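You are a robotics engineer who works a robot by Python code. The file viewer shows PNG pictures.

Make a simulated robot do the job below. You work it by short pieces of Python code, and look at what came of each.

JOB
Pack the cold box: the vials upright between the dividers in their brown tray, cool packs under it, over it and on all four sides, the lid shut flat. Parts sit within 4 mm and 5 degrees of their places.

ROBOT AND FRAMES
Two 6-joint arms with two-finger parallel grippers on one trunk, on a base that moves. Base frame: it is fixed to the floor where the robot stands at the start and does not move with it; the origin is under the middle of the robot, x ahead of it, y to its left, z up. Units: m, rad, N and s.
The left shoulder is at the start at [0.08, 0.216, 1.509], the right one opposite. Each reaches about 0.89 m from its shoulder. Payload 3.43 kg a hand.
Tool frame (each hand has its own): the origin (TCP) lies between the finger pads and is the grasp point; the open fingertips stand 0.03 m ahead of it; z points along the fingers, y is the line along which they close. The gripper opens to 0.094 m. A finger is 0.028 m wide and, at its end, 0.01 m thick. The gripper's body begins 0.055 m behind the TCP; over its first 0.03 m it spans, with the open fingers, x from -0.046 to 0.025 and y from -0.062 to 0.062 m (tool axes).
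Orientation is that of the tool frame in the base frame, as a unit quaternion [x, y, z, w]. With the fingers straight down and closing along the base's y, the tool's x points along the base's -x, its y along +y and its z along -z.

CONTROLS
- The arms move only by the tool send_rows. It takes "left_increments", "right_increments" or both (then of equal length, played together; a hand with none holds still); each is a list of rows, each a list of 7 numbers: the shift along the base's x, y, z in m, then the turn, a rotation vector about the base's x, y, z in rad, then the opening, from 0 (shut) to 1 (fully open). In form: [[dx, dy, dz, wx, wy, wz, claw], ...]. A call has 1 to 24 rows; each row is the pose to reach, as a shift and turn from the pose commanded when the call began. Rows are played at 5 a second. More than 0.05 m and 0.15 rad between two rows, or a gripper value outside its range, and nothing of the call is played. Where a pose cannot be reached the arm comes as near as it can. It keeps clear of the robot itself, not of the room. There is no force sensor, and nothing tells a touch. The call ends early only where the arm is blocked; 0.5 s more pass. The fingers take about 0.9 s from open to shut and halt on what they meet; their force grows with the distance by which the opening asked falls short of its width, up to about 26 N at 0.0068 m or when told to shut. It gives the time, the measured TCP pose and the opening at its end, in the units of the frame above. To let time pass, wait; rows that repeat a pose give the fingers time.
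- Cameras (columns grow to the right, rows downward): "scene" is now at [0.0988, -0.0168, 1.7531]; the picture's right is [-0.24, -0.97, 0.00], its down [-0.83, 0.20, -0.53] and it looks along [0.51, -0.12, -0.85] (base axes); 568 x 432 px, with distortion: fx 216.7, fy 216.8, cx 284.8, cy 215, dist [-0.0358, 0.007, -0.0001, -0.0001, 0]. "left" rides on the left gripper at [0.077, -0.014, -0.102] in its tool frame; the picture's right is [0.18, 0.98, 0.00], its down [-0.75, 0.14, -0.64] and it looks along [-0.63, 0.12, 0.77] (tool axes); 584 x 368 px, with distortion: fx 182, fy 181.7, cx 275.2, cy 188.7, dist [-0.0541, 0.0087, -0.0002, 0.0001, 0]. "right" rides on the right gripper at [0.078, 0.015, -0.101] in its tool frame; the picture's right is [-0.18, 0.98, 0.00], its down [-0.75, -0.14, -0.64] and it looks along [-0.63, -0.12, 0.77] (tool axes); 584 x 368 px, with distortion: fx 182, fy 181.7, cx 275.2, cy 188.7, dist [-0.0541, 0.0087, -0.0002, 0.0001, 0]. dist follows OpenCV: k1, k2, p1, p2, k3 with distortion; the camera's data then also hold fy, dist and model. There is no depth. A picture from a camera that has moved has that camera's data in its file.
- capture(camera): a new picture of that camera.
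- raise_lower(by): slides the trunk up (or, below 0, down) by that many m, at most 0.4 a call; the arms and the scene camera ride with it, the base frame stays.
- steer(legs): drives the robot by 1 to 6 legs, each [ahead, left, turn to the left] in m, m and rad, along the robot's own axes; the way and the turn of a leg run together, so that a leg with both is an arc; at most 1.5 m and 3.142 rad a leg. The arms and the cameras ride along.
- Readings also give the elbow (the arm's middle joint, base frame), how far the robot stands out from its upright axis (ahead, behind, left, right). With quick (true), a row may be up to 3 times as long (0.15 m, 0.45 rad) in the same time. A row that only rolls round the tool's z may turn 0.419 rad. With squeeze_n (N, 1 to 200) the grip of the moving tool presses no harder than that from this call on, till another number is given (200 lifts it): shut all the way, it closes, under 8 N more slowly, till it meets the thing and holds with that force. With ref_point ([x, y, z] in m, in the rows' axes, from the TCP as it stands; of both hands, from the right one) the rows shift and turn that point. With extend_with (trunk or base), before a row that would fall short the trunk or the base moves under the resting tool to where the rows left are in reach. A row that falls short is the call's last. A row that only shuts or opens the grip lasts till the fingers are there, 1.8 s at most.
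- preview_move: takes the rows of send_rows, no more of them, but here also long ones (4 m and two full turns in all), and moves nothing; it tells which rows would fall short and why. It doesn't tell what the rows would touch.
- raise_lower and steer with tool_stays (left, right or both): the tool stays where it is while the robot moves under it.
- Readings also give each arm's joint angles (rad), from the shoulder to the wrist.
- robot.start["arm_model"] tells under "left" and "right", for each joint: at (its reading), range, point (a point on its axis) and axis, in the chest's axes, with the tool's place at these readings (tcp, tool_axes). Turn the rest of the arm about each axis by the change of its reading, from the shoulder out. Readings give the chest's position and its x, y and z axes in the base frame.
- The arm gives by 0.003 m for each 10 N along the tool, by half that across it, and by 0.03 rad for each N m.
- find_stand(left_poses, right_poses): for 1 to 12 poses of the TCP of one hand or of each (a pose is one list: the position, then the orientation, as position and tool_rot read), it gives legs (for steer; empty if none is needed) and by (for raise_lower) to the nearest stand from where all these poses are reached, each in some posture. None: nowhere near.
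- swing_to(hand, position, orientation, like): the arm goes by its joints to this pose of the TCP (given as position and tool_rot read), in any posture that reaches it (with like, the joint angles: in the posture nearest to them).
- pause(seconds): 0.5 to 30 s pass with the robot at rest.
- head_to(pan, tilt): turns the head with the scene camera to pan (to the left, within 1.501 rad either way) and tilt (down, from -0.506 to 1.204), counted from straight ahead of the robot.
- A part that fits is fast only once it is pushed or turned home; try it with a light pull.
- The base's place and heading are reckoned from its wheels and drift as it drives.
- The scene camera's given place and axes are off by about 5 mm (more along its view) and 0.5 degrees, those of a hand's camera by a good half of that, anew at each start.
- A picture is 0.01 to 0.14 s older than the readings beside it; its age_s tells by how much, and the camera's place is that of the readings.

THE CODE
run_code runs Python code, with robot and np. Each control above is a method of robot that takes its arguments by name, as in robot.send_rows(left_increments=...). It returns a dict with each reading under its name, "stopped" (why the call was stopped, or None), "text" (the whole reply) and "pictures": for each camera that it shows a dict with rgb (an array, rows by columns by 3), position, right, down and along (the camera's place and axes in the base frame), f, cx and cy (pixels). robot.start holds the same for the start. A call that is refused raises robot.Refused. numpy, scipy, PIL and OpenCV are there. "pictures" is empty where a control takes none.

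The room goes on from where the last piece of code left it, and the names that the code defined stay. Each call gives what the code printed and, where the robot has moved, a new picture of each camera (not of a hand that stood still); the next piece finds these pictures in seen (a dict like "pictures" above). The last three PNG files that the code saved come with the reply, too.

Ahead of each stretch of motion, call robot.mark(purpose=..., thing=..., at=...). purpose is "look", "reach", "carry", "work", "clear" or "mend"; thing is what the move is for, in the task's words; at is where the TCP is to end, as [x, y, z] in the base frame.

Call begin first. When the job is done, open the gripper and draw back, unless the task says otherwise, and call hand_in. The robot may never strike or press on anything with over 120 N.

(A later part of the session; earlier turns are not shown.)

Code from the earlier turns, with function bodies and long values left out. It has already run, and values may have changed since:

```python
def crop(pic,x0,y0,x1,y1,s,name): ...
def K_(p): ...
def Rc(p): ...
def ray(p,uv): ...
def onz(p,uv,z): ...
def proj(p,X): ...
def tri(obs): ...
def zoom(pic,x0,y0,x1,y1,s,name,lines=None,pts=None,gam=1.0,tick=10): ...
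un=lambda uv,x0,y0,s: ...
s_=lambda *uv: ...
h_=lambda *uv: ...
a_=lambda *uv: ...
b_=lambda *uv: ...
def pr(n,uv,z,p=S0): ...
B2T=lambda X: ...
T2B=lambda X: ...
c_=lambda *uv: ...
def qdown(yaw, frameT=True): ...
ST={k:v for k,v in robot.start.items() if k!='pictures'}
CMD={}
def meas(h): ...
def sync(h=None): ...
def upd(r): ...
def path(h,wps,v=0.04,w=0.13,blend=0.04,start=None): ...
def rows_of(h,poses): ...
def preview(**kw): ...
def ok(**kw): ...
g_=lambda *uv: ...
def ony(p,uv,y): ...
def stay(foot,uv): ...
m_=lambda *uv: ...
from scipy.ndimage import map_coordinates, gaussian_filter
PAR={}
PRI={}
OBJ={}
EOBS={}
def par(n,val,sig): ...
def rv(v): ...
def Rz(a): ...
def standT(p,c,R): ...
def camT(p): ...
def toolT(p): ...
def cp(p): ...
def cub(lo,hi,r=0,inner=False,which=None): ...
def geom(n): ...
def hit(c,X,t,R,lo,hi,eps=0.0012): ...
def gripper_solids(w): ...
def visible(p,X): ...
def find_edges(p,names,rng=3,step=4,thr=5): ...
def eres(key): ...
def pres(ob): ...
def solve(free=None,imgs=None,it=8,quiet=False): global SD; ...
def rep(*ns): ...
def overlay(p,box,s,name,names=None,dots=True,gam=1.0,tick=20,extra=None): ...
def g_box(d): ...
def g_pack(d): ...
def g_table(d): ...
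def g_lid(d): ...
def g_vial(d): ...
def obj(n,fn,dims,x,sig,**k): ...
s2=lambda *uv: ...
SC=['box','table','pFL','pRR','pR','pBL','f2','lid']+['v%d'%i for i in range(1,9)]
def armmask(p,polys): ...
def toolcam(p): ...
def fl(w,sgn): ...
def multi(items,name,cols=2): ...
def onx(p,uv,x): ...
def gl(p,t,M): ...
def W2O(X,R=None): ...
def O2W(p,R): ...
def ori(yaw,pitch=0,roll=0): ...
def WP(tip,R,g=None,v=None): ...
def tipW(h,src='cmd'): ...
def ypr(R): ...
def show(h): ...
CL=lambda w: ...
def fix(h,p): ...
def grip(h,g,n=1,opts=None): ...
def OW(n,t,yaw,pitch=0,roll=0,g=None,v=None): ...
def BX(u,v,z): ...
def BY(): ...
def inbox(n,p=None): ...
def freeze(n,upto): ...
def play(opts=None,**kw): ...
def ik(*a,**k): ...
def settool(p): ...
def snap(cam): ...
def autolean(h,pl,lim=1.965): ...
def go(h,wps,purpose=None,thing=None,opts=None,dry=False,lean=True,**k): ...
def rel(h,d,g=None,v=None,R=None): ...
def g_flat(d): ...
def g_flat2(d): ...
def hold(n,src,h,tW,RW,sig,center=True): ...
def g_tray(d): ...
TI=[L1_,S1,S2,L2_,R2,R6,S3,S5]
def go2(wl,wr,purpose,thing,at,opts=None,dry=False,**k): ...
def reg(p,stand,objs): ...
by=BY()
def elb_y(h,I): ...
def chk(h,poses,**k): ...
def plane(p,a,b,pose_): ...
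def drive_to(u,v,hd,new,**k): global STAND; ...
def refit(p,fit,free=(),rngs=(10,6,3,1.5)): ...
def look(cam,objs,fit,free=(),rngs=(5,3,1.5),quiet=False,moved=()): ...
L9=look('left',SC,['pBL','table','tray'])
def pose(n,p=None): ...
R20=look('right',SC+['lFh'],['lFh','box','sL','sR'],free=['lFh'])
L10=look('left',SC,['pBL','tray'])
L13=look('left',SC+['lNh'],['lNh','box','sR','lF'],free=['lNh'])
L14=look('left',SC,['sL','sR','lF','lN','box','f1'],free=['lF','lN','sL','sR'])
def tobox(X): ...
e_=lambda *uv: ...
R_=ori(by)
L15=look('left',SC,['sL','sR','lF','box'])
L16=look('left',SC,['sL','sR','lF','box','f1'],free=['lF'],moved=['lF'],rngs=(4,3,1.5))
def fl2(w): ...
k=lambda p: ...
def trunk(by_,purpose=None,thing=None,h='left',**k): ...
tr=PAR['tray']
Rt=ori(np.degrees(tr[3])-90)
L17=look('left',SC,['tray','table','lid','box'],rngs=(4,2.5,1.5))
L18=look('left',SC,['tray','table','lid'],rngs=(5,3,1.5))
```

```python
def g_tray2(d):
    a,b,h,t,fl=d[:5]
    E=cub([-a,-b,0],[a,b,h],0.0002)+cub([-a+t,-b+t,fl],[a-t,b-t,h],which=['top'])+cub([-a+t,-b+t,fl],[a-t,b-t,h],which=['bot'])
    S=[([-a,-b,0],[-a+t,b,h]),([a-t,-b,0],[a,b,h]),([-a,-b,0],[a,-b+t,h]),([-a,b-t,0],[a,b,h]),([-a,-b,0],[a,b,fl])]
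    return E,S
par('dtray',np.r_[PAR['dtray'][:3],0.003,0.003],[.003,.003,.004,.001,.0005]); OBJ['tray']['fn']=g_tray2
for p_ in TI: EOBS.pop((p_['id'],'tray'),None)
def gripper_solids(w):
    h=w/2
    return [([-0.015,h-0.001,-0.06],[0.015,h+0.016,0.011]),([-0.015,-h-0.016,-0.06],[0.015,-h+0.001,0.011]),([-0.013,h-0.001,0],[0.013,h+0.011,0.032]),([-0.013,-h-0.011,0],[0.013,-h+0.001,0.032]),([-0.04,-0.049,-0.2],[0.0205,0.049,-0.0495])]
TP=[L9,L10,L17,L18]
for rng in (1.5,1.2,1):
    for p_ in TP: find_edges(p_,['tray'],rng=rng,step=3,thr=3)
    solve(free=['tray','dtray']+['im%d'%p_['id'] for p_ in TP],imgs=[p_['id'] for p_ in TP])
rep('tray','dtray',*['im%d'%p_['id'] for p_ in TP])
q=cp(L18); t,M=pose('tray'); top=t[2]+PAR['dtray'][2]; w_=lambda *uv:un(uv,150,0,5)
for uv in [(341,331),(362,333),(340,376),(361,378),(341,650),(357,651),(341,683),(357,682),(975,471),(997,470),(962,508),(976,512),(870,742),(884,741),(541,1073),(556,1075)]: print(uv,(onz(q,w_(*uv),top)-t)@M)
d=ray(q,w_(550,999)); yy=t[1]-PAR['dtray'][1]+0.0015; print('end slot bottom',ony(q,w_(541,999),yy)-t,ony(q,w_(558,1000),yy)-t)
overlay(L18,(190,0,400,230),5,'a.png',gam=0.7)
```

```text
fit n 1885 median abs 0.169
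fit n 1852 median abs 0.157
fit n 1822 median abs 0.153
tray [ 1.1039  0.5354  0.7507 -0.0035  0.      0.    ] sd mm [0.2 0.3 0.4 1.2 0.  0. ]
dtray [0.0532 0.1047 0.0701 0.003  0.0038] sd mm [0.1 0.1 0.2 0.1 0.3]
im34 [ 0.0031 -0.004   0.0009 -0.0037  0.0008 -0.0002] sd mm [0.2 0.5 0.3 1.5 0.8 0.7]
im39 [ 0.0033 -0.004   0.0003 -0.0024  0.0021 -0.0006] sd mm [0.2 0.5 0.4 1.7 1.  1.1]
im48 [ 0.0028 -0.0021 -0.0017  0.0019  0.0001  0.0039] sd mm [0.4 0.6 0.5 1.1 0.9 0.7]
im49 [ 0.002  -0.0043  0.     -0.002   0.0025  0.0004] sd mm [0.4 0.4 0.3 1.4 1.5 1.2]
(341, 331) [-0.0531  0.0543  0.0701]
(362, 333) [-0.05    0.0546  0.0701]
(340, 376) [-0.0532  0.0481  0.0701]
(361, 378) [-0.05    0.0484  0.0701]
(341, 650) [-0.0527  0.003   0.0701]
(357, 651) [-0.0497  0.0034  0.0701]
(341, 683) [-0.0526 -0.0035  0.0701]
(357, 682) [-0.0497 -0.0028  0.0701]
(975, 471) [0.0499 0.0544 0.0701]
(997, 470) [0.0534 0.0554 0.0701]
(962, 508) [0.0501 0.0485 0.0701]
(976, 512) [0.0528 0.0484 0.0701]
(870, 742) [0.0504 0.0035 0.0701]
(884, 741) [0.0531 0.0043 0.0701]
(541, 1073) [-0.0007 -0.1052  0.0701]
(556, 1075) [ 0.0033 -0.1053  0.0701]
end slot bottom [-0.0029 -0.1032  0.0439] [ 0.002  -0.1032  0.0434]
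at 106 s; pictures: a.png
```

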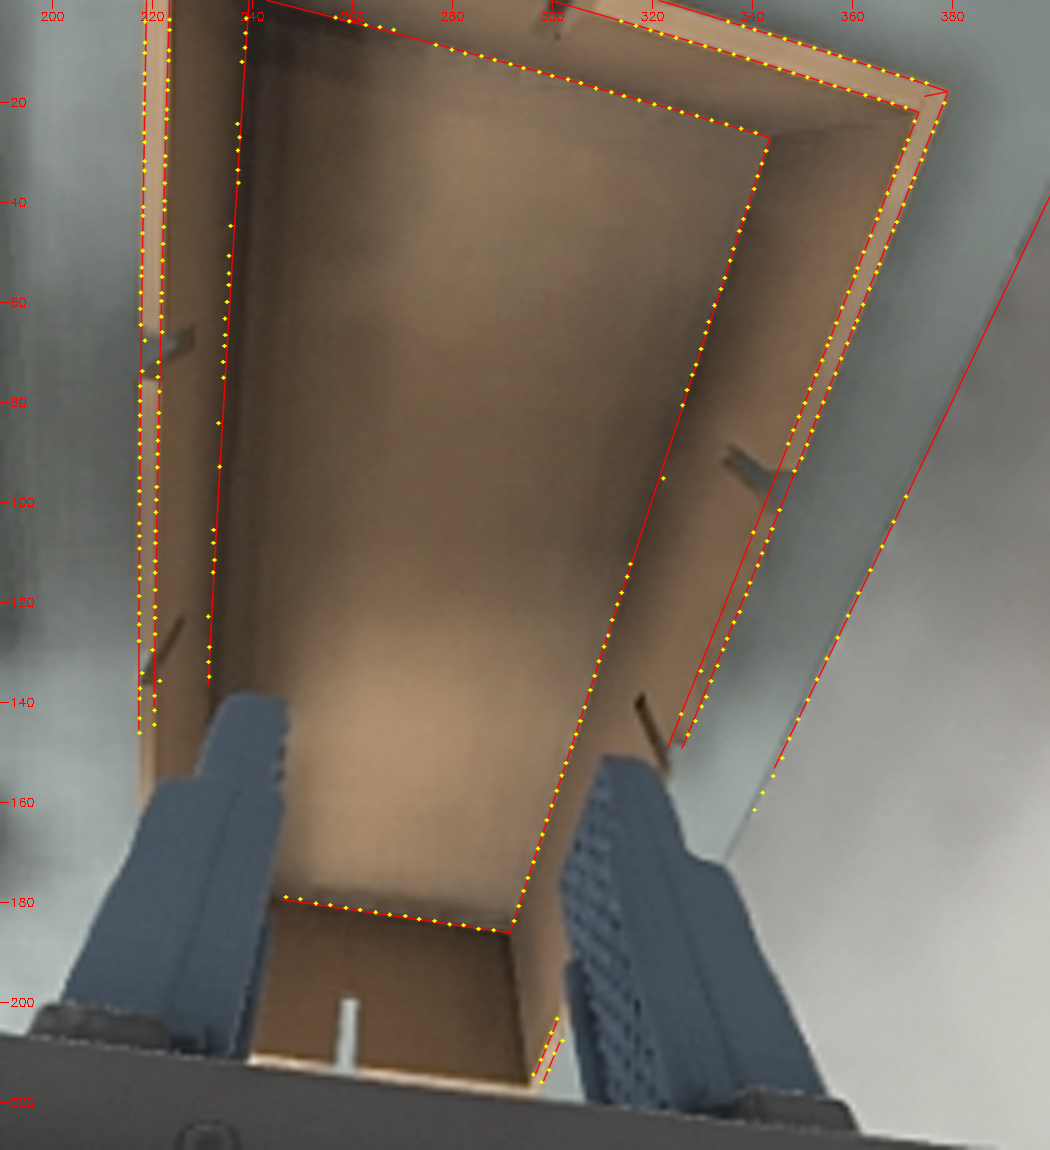

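```python
fix('left',L18)
tr=PAR['tray']; Rt=ori(np.degrees(tr[3])-90); top=tr[2]+PAR['dtray'][2]
go('left',[WP([tr[0],tr[1],0.83],Rt,CL(0.056),0.02),WP([tr[0],tr[1],top-0.036],Rt,CL(0.062),0.018)],'reach','brown tray')
L19=look('left',SC,['tray','table','lid'],rngs=(3,1.5,1)); t,M=toolT(L19); print('tray in tool',(pose('tray')[0]-t)@M,ypr(M))
fix('left',L19)
grip('left',CL(0.076))
L20=snap('left'); print(ST['left_gripper_width'])
overlay(L19,(130,0,450,230),4,'a.png',gam=0.7); zoom(L20,130,0,450,230,4,'b.png',gam=0.7)
```

```text
fix left [ 2.6 -0.2 -0.2] [ 0.49 -0.22  0.65]
chk left n 5 reach 0.013 bend 1.71 roll -1.78 -1.77 elbow z 1.069 elbow y 0.449
PREVIEW every row is in reach
left tip [1.1033 0.5289 0.7853] ypr [-90.47   0.29  -0.21] w 0.062 | err mm,mrad [-0.5 -6.5  0.5  5.1  3.7 -4.7] | q [0.878, 0.867, 0.0, 0.674, -0.005, -1.543, -1.77] chest 1.2747 t 107.9
fit n 325 median abs 0.178
tray in tool [ 0.0009 -0.0002  0.0617] [-90.46   0.08  -0.08]
fix left [ 0.2 -1.  -2.4] [-0.26  0.08 -0.08]
left tip [1.1035 0.5292 0.7855] ypr [-90.47   0.29  -0.21] w 0.0706 | err mm,mrad [-0.6 -5.2  3.1  3.8  2.4 -0.2] | q [0.878, 0.867, 0.0, 0.674, -0.005, -1.543, -1.772] chest 1.2747 t 113.1
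0.0706
at 113 s; pictures: scene, left, a.png, b.png
```

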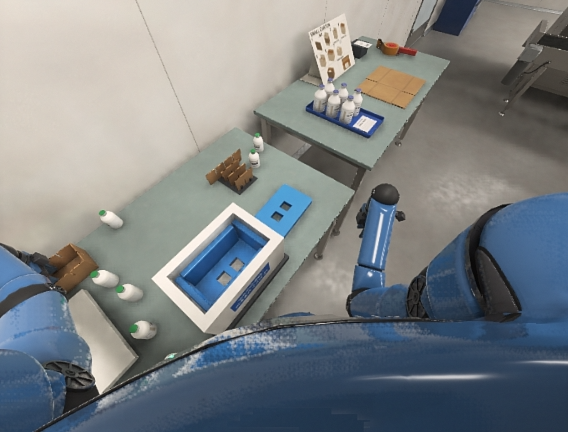

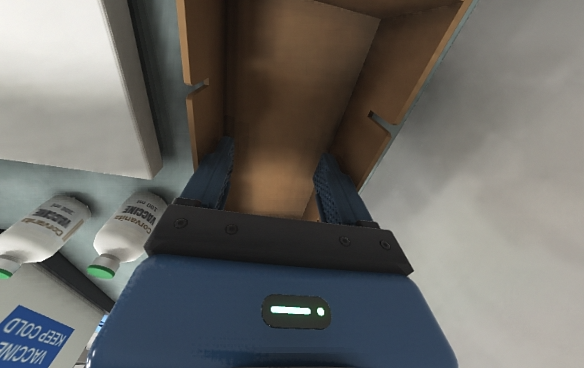

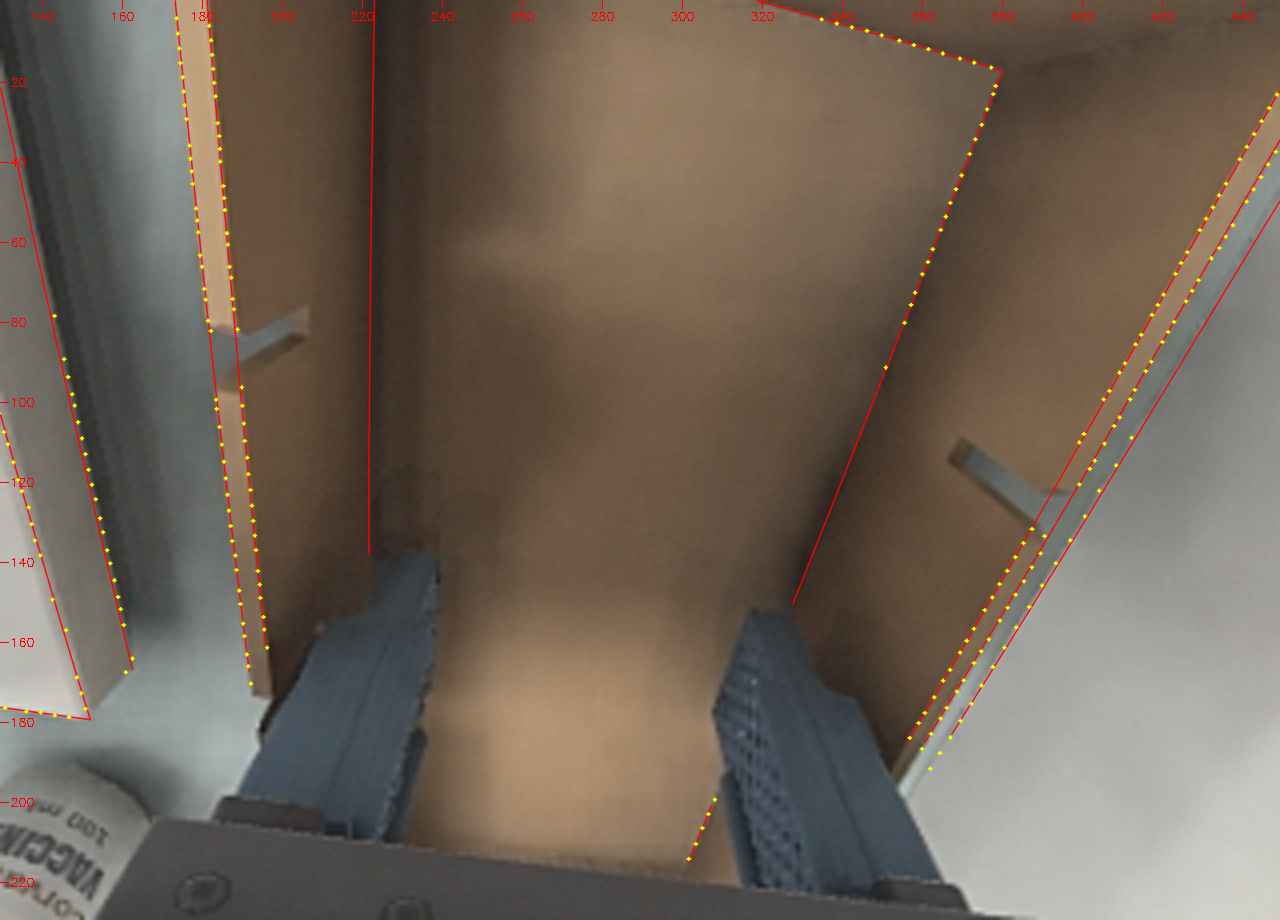

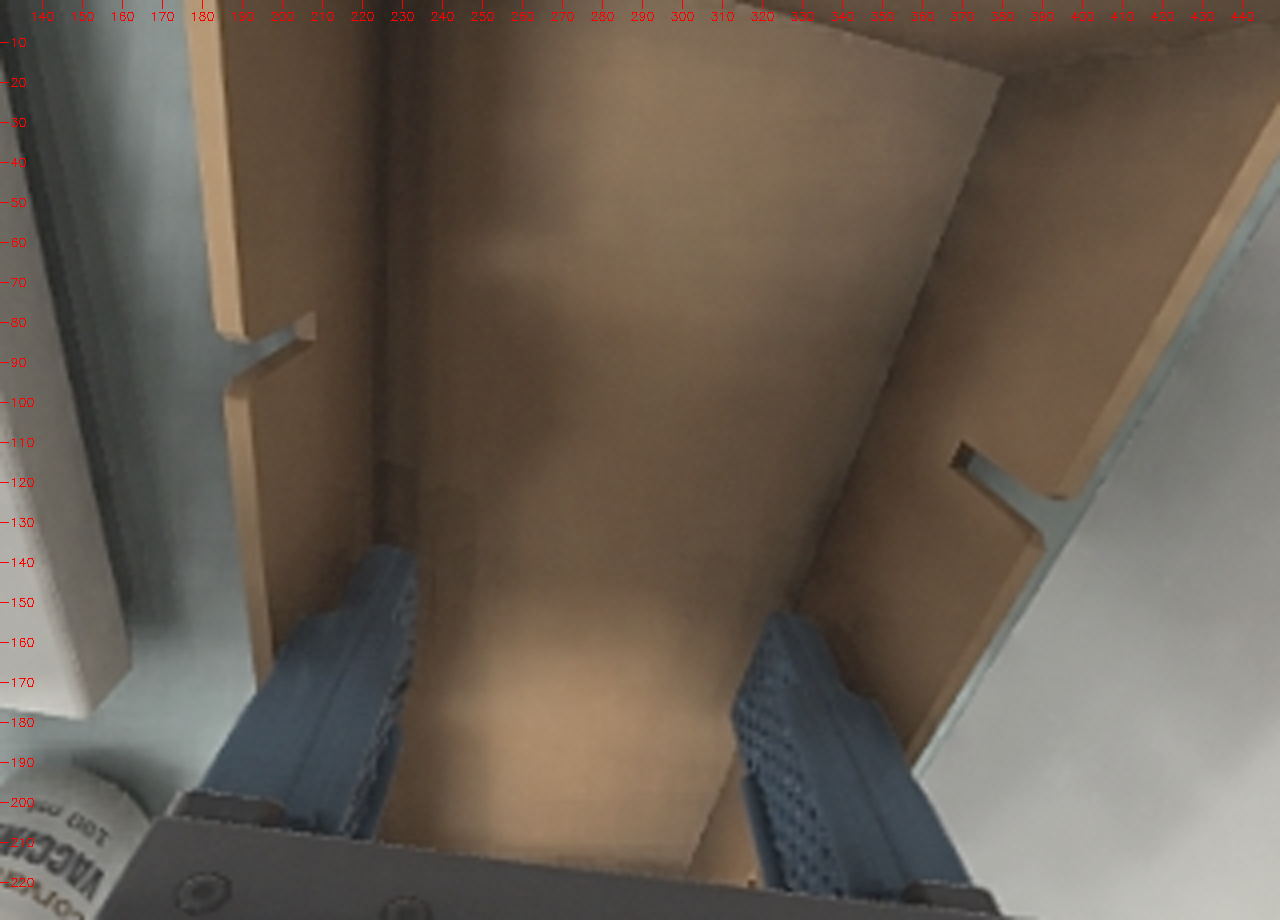

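```python
tW,RW=tipW('left'); hold('trh','tray','left',tW,RW,[.002,.001,.002,.015,.015,.03])
trunk(0.2325,'carry','brown tray')
L21=look('left',SC+['trh'],['trh','table','lid'],free=['trh'],rngs=(3,1.5,1)); rep('trh'); print(ST['left_gripper_width'],ST['trunk travel left (down, up)'])
overlay(L21,(130,0,490,230),3.6,'a.png',gam=0.7)
```

```text
trh [0.0009 0.     0.0617]
trunk 0.2318 None t 116.6
left tip [1.1033 0.5294 1.0185] ypr [-90.47   0.29  -0.21] w 0.0706 | err mm,mrad [-0.8 -5.   3.6  3.8  2.4 -0.2] | q [0.88, 0.867, 0.0, 0.674, -0.005, -1.545, -1.772] chest 1.5065 t 116.6
right tip [ 0.3533 -0.2684  0.9984] ypr [37.52  0.47 -0.04] w 0.03 | err mm,mrad [ 3.3  1.6  0.9 -5.6  6.1 -8.3] | q [0.525, 0.066, 0.0, 1.899, -0.009, -1.96, -1.871] chest 1.5065 t 116.6
fit n 274 median abs 0.136
trh [ 0.0002  0.0005  0.0617 -0.0038  0.0004 -0.0012] sd mm [0.1 0.1 0.2 1.7 2.6 3.2]
0.0706 [-0.837, 0.003]
at 117 s; pictures: scene, right, left, a.png
```

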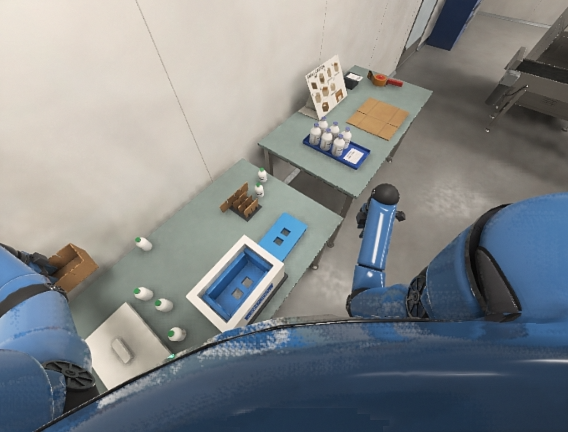

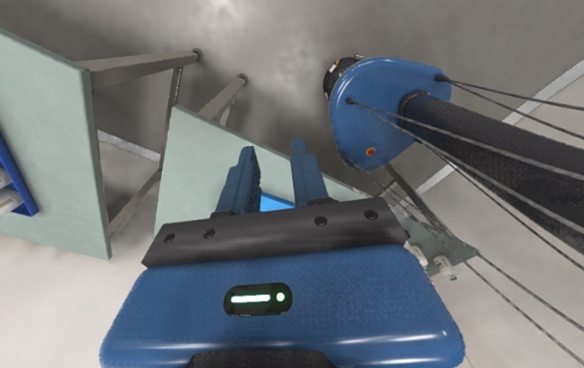

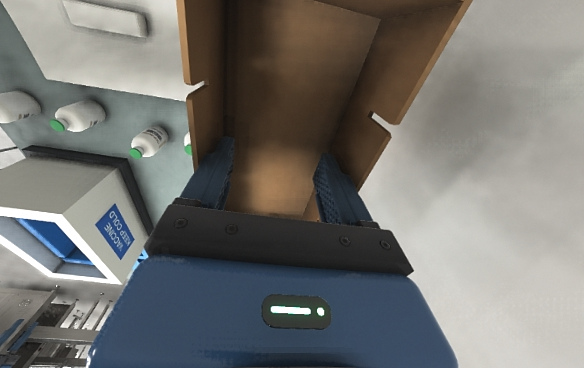

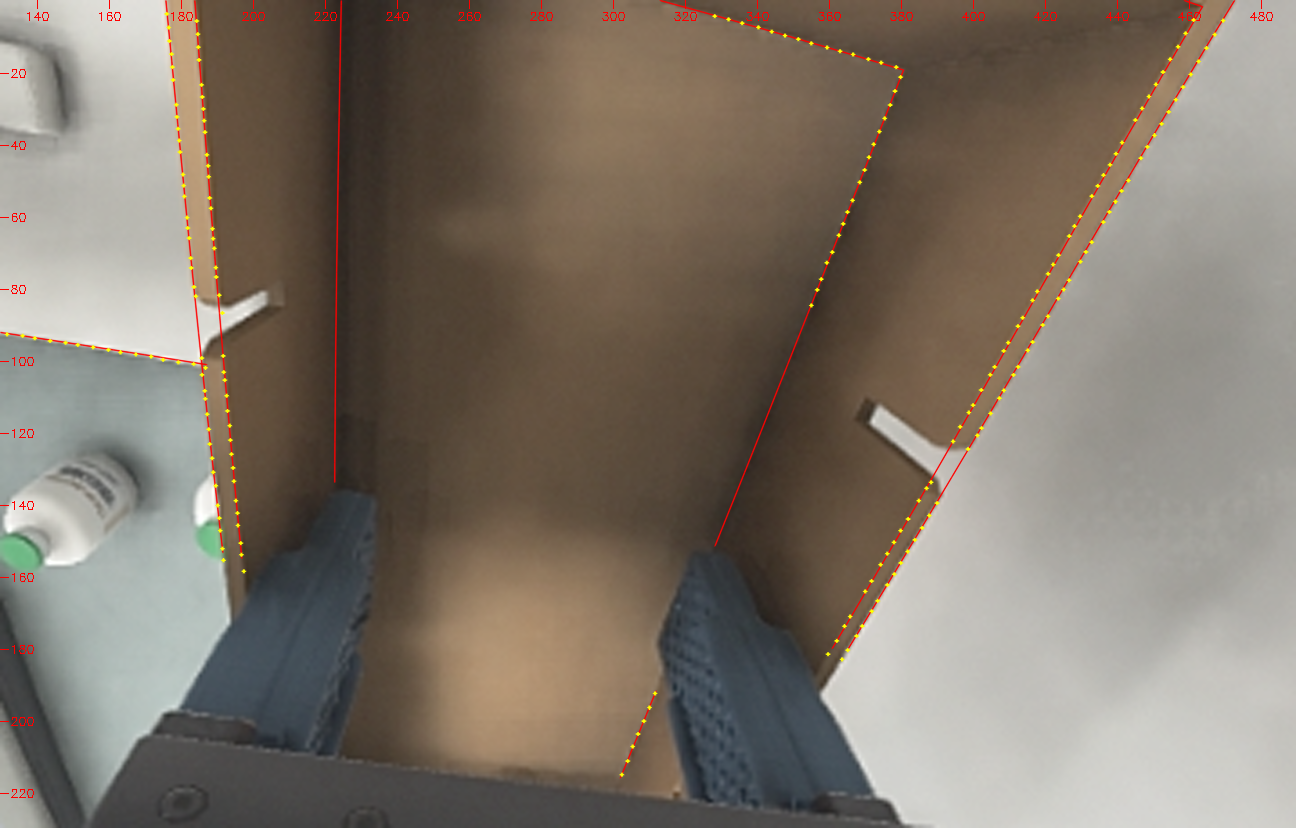

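```python
fix('left',L21); VT=-0.0015
go('left',[OW('trh',[0.9,0.36,0.975],by),OW('trh',BX(0.02,0.01,0.965),by),OW('trh',BX(0,VT,0.945),by,v=0.02)],'carry','brown tray')
L22=look('left',SC+['trh'],['trh','box','lF','lN','table','lid'],free=['trh'],rngs=(4,2,1)); rep('trh','im%d'%L22['id']); inbox('trh',L22)
t,M=pose('trh',L22); obj('tmp',g_tray2,'dtray',np.r_[t,0,0,0],0,R0=M)
S10=look('scene',SC+['tmp'],['box','f1','table','sR'],rngs=(2,1.5))
overlay(L22,(0,0,584,300),2.5,'a.png',gam=0.8); overlay(S10,(190,225,290,330),10,'b.png',names=['tmp','sR','lF','box'],dots=False)
```

```text
fix left [ 0.6 -0.8  1.4] [-0.24  0.17 -0.2 ]
lean deg [0.  0.  0.  0.  0.  0.  0.  0.2 0.9 1.4 1.4 1.4 1.1 0.7 0.5 0.  0.  0. ]
chk left n 18 reach 0.03 bend 1.965 roll -1.76 -0.51 elbow z 1.142 elbow y 0.215
PREVIEW every row is in reach
left tip [0.6374 0.1477 0.9785] ypr [-90.15  -0.16   0.03] w 0.0707 | err mm,mrad [ 0.  -6.3  1.8 -4.  -0.1  6.2] | q [-0.398, -0.143, 0.0, 2.058, 0.0, -1.913, -0.489] chest 1.5065 t 120.6
fit n 267 median abs 0.125
trh [ 0.0002  0.0005  0.0618 -0.0043  0.0003  0.0002] sd mm [0.1 0.1 0.2 1.7 2.6 3.2]
im53 [ 0.0015 -0.0002  0.0006 -0.0014  0.0017 -0.0005] sd mm [1.  1.6 1.3 2.  2.  2.1]
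trh in box [ 0.0017 -0.0064  0.9447] ypr [ 0.37 -0.1  -0.16]
fit n 229 median abs 0.276
at 121 s; pictures: scene, left, a.png, b.png
```

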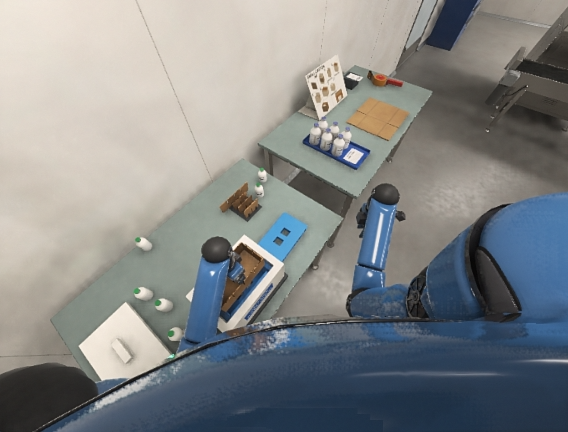

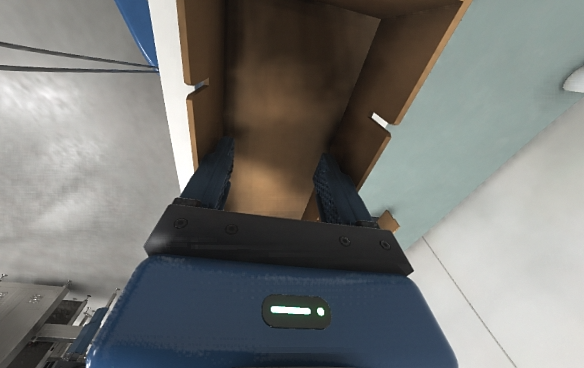

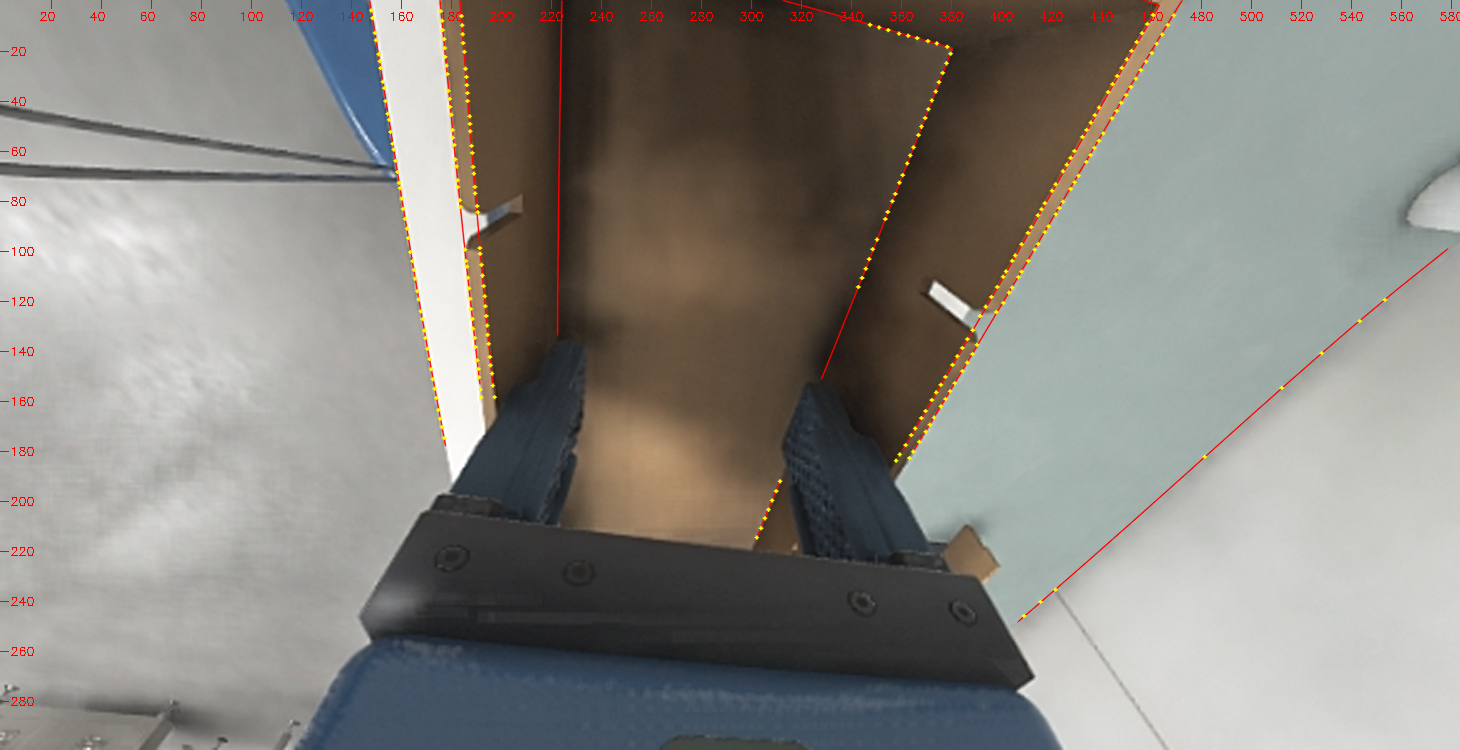

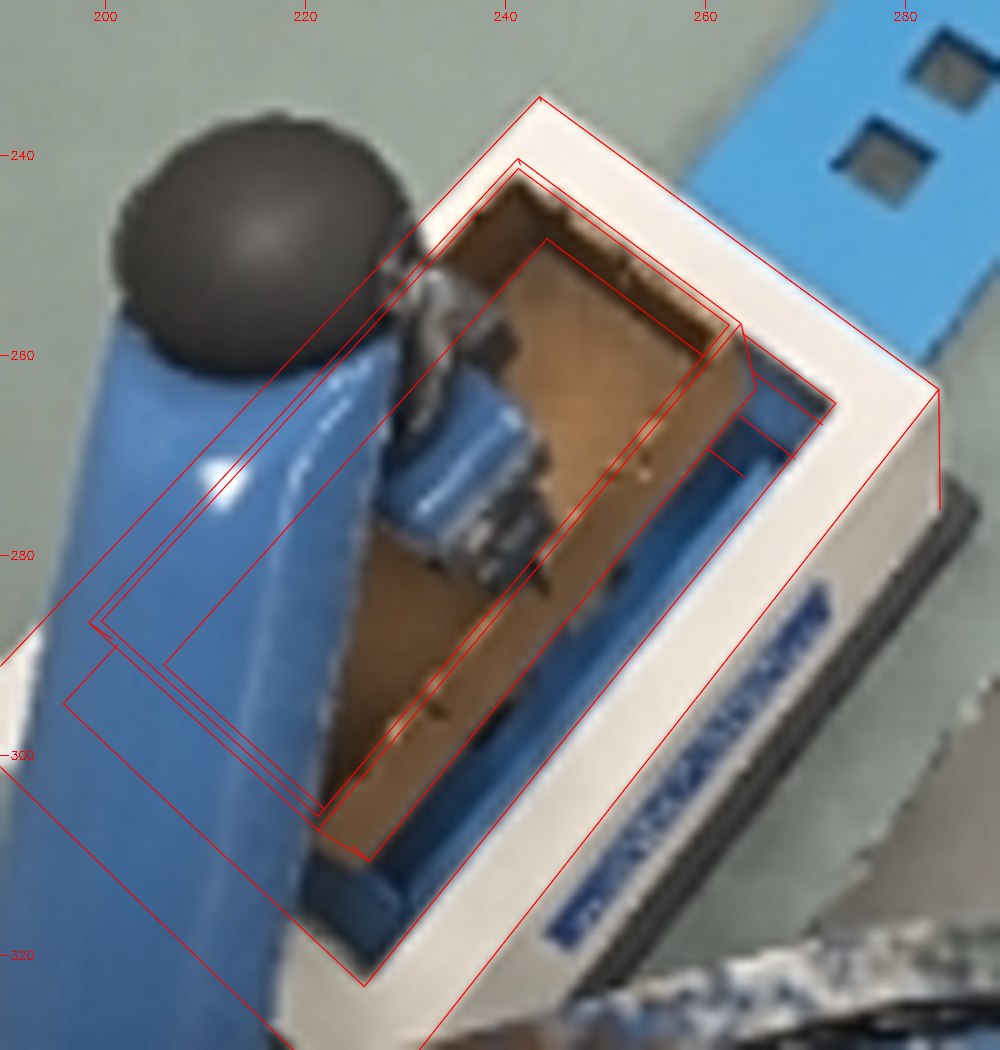

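```python
IMM={'left':np.array([0.0015,-0.0037,-0.0003,0,0.002,-0.001]),'right':np.array([-0.0006,-0.0013,0.0003,0,0,0]),'scene':np.zeros(6)}
def reg(p,stand,objs):
    p['stand']=stand; p['objs']=list(objs); p['Rc']=Rc(p)
    if 'im%d'%p['id'] not in PAR: par('im%d'%p['id'],IMM[p['cam']],[0.0012]*3+[0.003]*3 if p['cam']!='scene' else [0.001]*3+[0.002]*3)
    p['f32']=gaussian_filter(p['rgb'].astype(float),(0.6,0.6,0))
n='im%d'%L22['id']; par(n,IMM['left'],[0.0012]*3+[0.003]*3); refit(L22,['trh','box','table'],['trh'],rngs=(2,1)); inbox('trh',L22)
def g_sil(d):
    a,b,h,t,fl=d[:5]; return cub([-a,-b,0],[a,b,h],0.0002),g_tray2(d)[1]
def scene_check(S,L,mask):
    t,M=pose('trh',L); obj('tmp',g_sil,'dtray',np.r_[t,0,0,0],[.0007,.004,.0007,0,0,0],R0=M); armmask(S,mask)
    for rng in (1.5,1.2):
        find_edges(S,['tmp','box'],rng=rng,step=2); solve(free=['tmp','im%d'%S['id']],imgs=[S['id']],quiet=True)
    inbox('tmp'); rep('tmp')
AM=[[(195,232),(226,232),(240,255),(246,280),(225,290),(220,335),(185,335)]]
scene_check(S10,L22,AM); EOBS.pop((S10['id'],'tmp'))
fix('left',L22)
go('left',[OW('trh',BX(0,VT,0.907),by,v=0.014)],'carry','brown tray')
L23=look('left',SC+['trh'],['trh','box','lF','lN'],free=['trh'],rngs=(4,2,1)); rep('trh','im%d'%L23['id']); inbox('trh',L23)
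t,M=pose('trh',L23); obj('tmp',g_sil,'dtray',np.r_[t,0,0,0],0,R0=M)
S11=look('scene',SC+['tmp'],['box','f1','table'],rngs=(2,1.5)); scene_check(S11,L23,AM)
overlay(L23,(0,0,584,260),2.5,'a.png',gam=0.8); overlay(S11,(205,228,290,330),11,'b.png',names=['tmp','sR','sL']); zoom(S11,205,228,290,330,11,'c.png',gam=0.7)
```

```text
fit n 267 median abs 0.123
trh in box [ 0.0012 -0.0033  0.9438] ypr [ 0.46 -0.16 -0.2 ]
tmp in box [ 0.0012 -0.0034  0.9437] ypr [ 0.46 -0.16 -0.2 ]
tmp [0.6391 0.1523 0.9437 0.     0.     0.    ] sd mm [0.5 0.8 0.7 0.  0.  0. ]
fix left [ 1.1 -1.6 -1.1] [ 0.42 -0.28  0.16]
chk left n 4 reach 0.24 bend 1.873 roll -0.51 -0.51 elbow z 1.143 elbow y 0.223
PREVIEW every row is in reach
left tip [0.636  0.1501 0.9411] ypr [-90.72  -0.03  -0.16] w 0.0707 | err mm,mrad [-1.4 -4.   2.3 -0.3  3.1 -3.3] | q [-0.398, -0.164, 0.0, 1.96, 0.0, -1.796, -0.497] chest 1.5065 t 121.7
fit n 364 median abs 0.125
trh [ 0.0002  0.0005  0.0618 -0.0041  0.0001 -0.0004] sd mm [0.1 0.1 0.2 1.7 2.6 3.1]
im55 [ 0.0035 -0.0029 -0.0007 -0.0013  0.0014 -0.0012] sd mm [0.5 0.9 0.8 2.1 1.9 1.9]
trh in box [ 0.0007 -0.0038  0.9073] ypr [-0.14  0.11 -0.11]
fit n 239 median abs 0.267
tmp in box [ 0.0009 -0.0033  0.9073] ypr [-0.14  0.11 -0.11]
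tmp [0.6388 0.1524 0.9073 0.     0.     0.    ] sd mm [0.5 0.8 0.7 0.  0.  0. ]
at 122 s; pictures: scene, left, a.png, b.png, c.png
```

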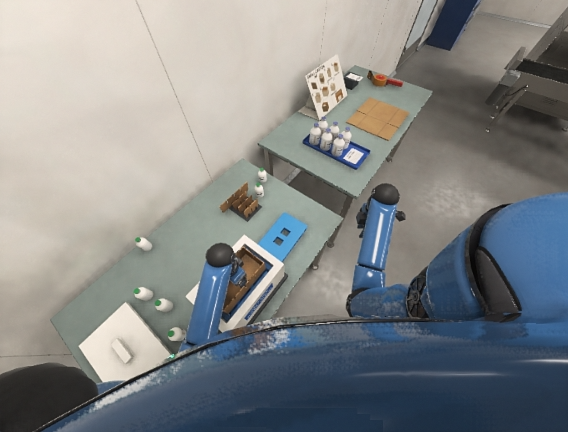

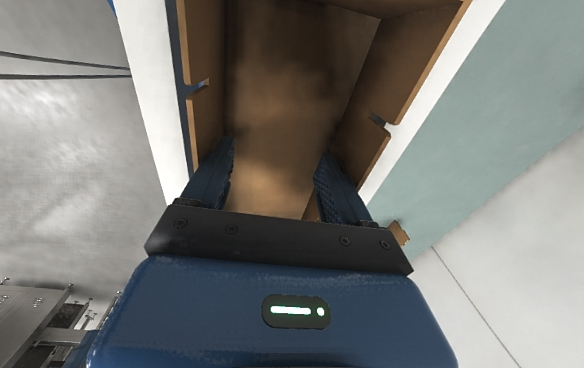

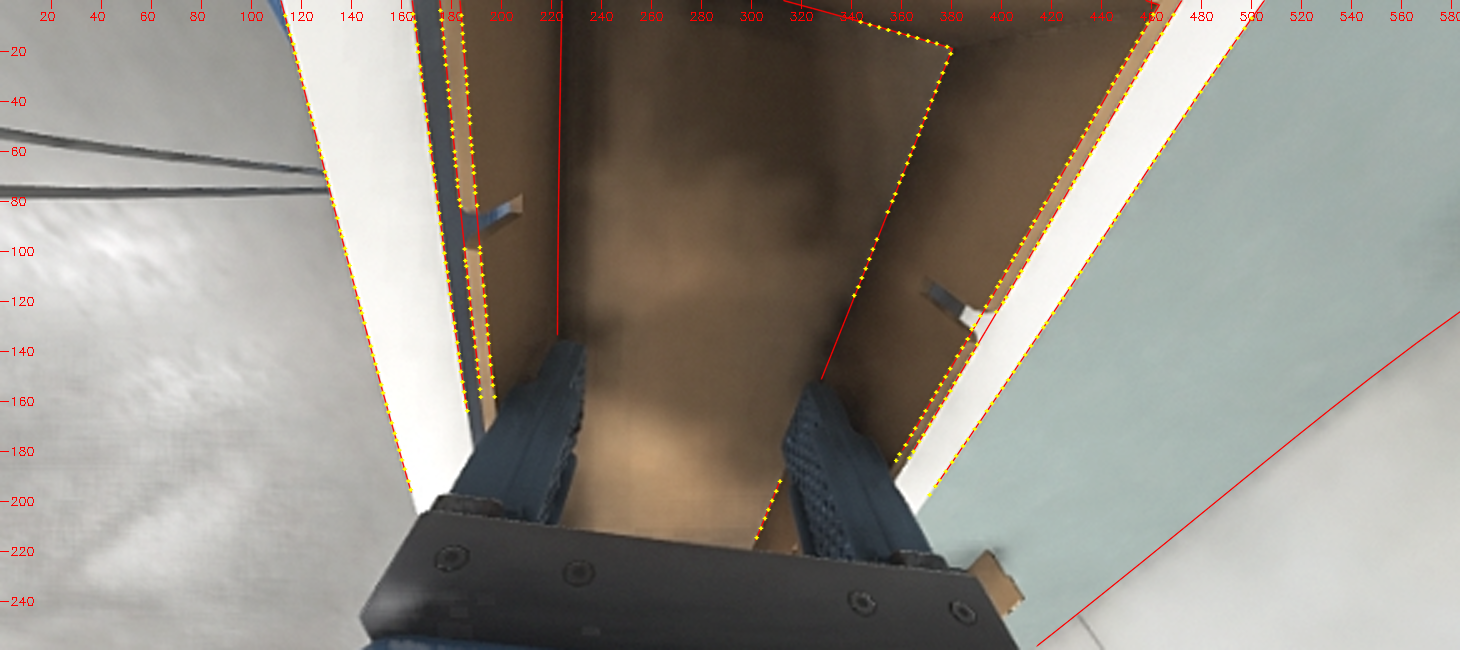

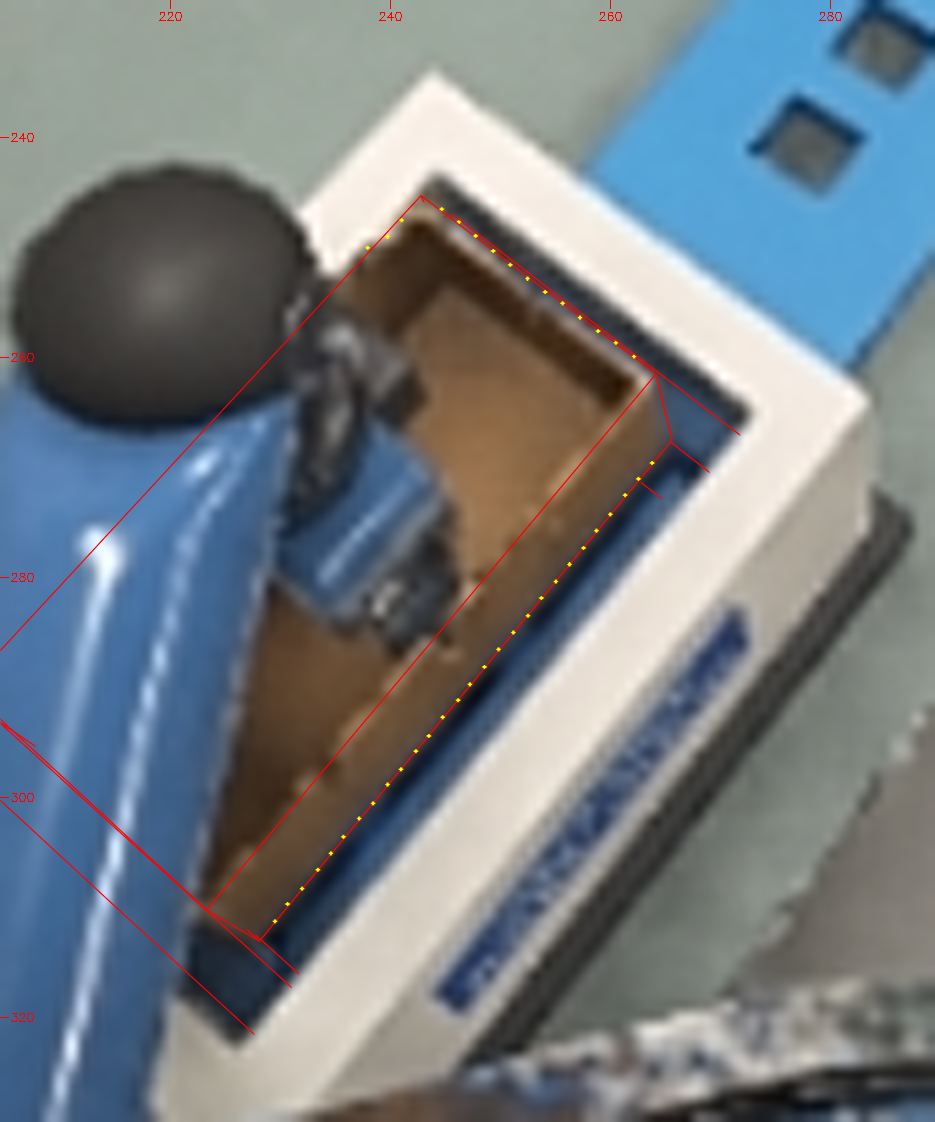

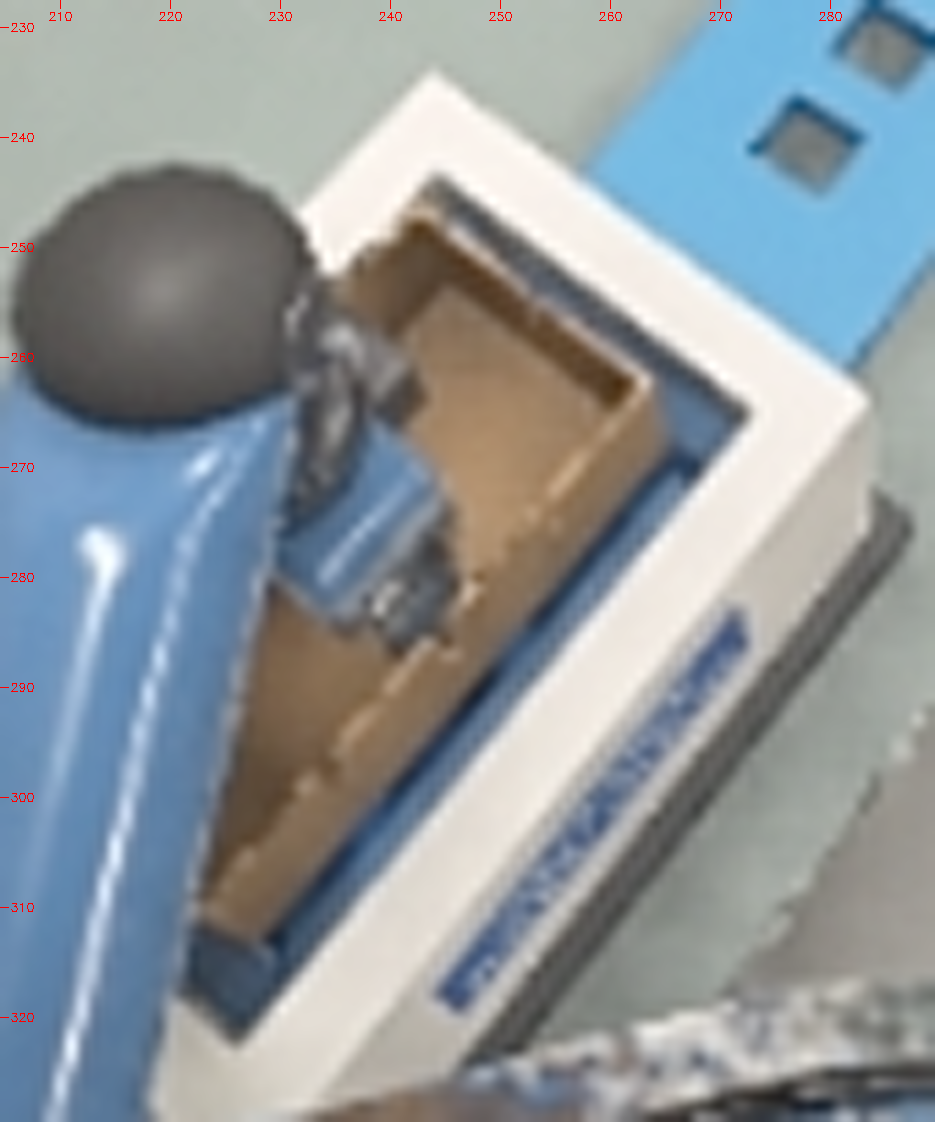

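```python
fix('left',L23)
go('left',[OW('trh',BX(0,-0.0022,0.905),by,v=0.003),OW('trh',BX(0,-0.0022,0.890),by,v=0.005)],'carry','brown tray')
L24=look('left',SC+['trh'],['trh','box','lF','lN'],free=['trh'],rngs=(4,2,1)); rep('trh','im%d'%L24['id']); inbox('trh',L24)
t,M=pose('trh',L24); obj('tmp',g_sil,'dtray',np.r_[t,0,0,0],0,R0=M); EOBS.pop((S11['id'],'tmp'))
S12=look('scene',SC+['tmp'],['box','f1','table'],rngs=(2,1.5)); scene_check(S12,L24,AM); EOBS.pop((S12['id'],'tmp'))
overlay(L24,(60,0,584,260),2.5,'a.png',gam=0.8); zoom(S12,205,228,290,330,9,'c.png',gam=0.7)
```

```text
fix left [ 0.8 -2.3  0.3] [-0.13 -0.08 -0.12]
chk left n 5 reach 0.227 bend 1.78 roll -0.51 -0.51 elbow z 1.143 elbow y 0.224
PREVIEW every row is in reach
left tip [0.6345 0.1531 0.9258] ypr [-90.72   1.24   0.04] w 0.0706 | err mm,mrad [-3.  -0.2  4.  21.2 -0.7 -3.5] | q [-0.405, -0.166, 0.0, 1.911, -0.009, -1.763, -0.492] chest 1.5051 t 123.0
fit n 281 median abs 0.178
trh [ 0.0009  0.0003  0.0594  0.0166 -0.0092 -0.0279] sd mm [2.  0.2 0.2 2.1 2.9 3.3]
im57 [ 0.0027 -0.0041  0.0006 -0.0013  0.0007 -0.0017] sd mm [0.4 0.9 0.7 1.8 1.7 1.6]
trh in box [-0.0007  0.002   0.8945] ypr [-1.38 -0.44 -0.61]
fit n 241 median abs 0.277
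tmp in box [-0.0002  0.001   0.8946] ypr [-1.38 -0.44 -0.61]
tmp [0.6378 0.1567 0.8946 0.     0.     0.    ] sd mm [0.5 0.8 0.7 0.  0.  0. ]
at 123 s; pictures: scene, left, a.png, c.png
```

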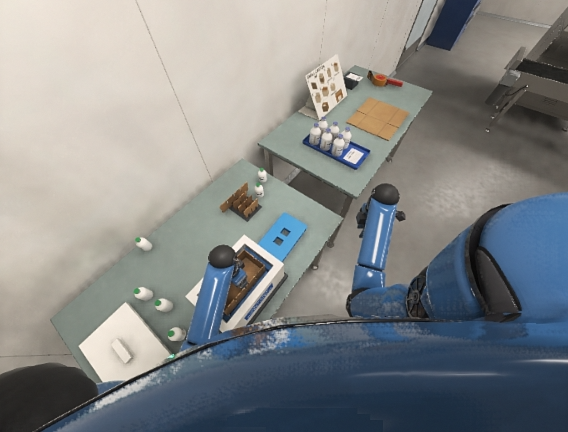

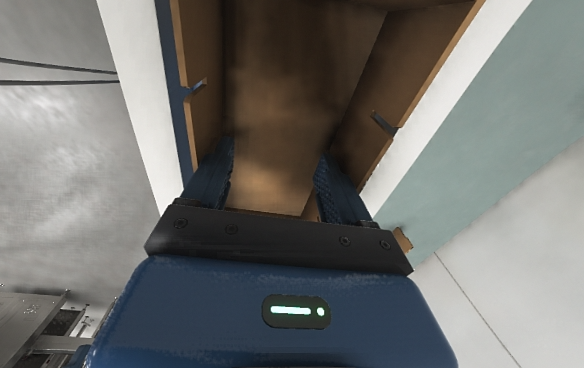

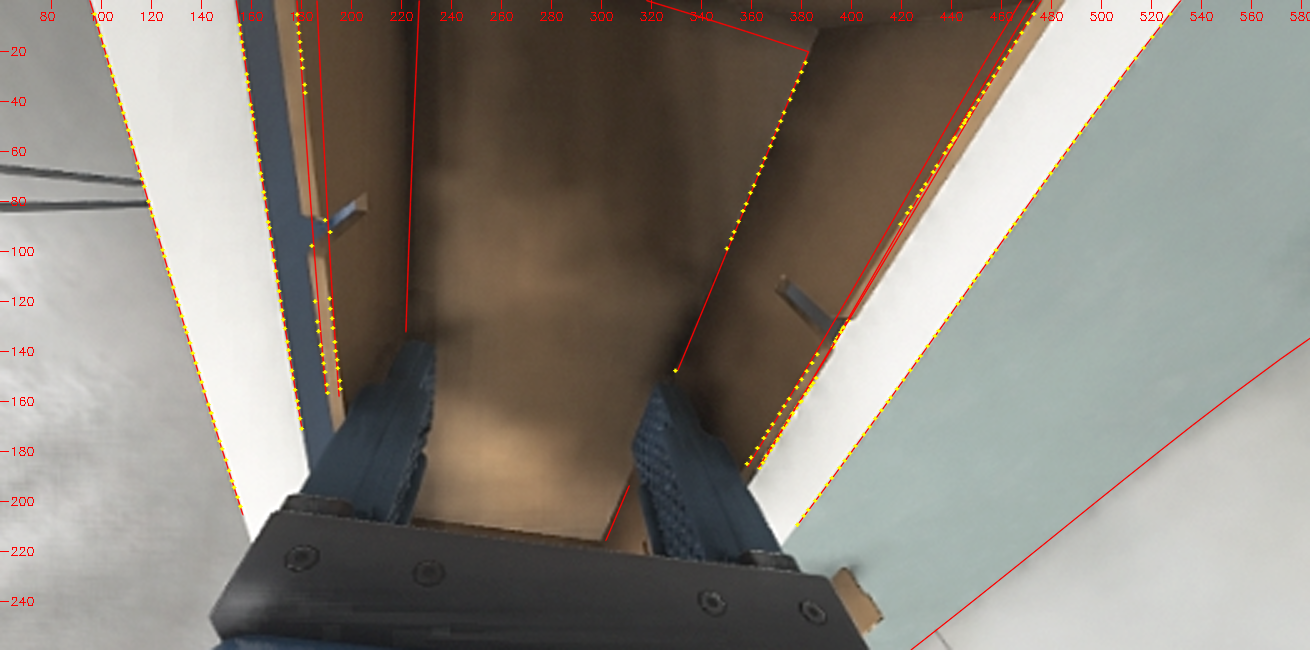

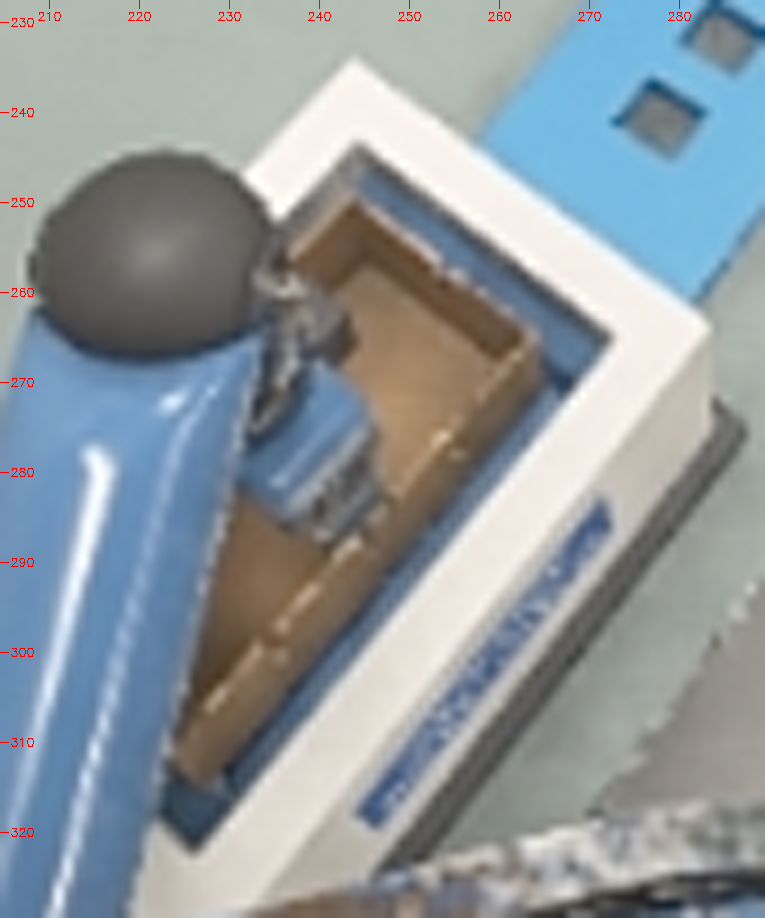

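```python
PAR['trh'][:]=[0.003,0.0005,0.061,0,0,0]; PRI['trh']=(PAR['trh'].copy(),np.array([.005,.001,.005,.01,.01,.1]))
best=None
for a in (-0.08,-0.05,0.05,0.08):
    PAR['trh'][:]=[0.062*a,0.0005,0.061,0,0,a]
    find_edges(L24,['trh'],rng=3,step=3); r=eres((L24['id'],'trh')); print(a,len(r),np.median(abs(r)))
    if best is None or len(r)>best[0]: best=(len(r),a)
a=best[1]; PAR['trh'][:]=[0.062*a,0.0005,0.061,0,0,a]
refit(L24,['trh','box'],['trh'],rngs=(4,3,2,1.5,1)); rep('trh','im%d'%L24['id']); inbox('trh',L24)
t,M=pose('trh',L24)
for sx in (-1,1):
    for sy in (-1,1): print(tobox(t+M@np.array([sx*0.0532,sy*0.1047,0])))
overlay(L24,(130,0,520,230),3.5,'a.png',gam=0.7)
```

```text
-0.08 83 1.8686120468595309
-0.05 123 2.011799449209466
0.05 269 0.7386594390187514
0.08 251 1.4074083555965815
fit n 392 median abs 0.151
trh [ 0.0038  0.0003  0.0615 -0.0049  0.0018  0.0579] sd mm [0.7 0.1 0.3 1.7 2.4 3.1]
im57 [ 0.0027 -0.0042  0.0006 -0.0009  0.0007 -0.0013] sd mm [0.4 0.9 0.7 1.8 1.8 1.6]
trh in box [-0.0007  0.0049  0.8925] ypr [-0.16  0.16  4.32]
[-0.0543 -0.0994  0.8848]
[-0.0536  0.1094  0.9006]
[ 0.0521 -0.0997  0.8845]
[0.0528 0.1091 0.9003]
at 123 s; pictures: a.png
```

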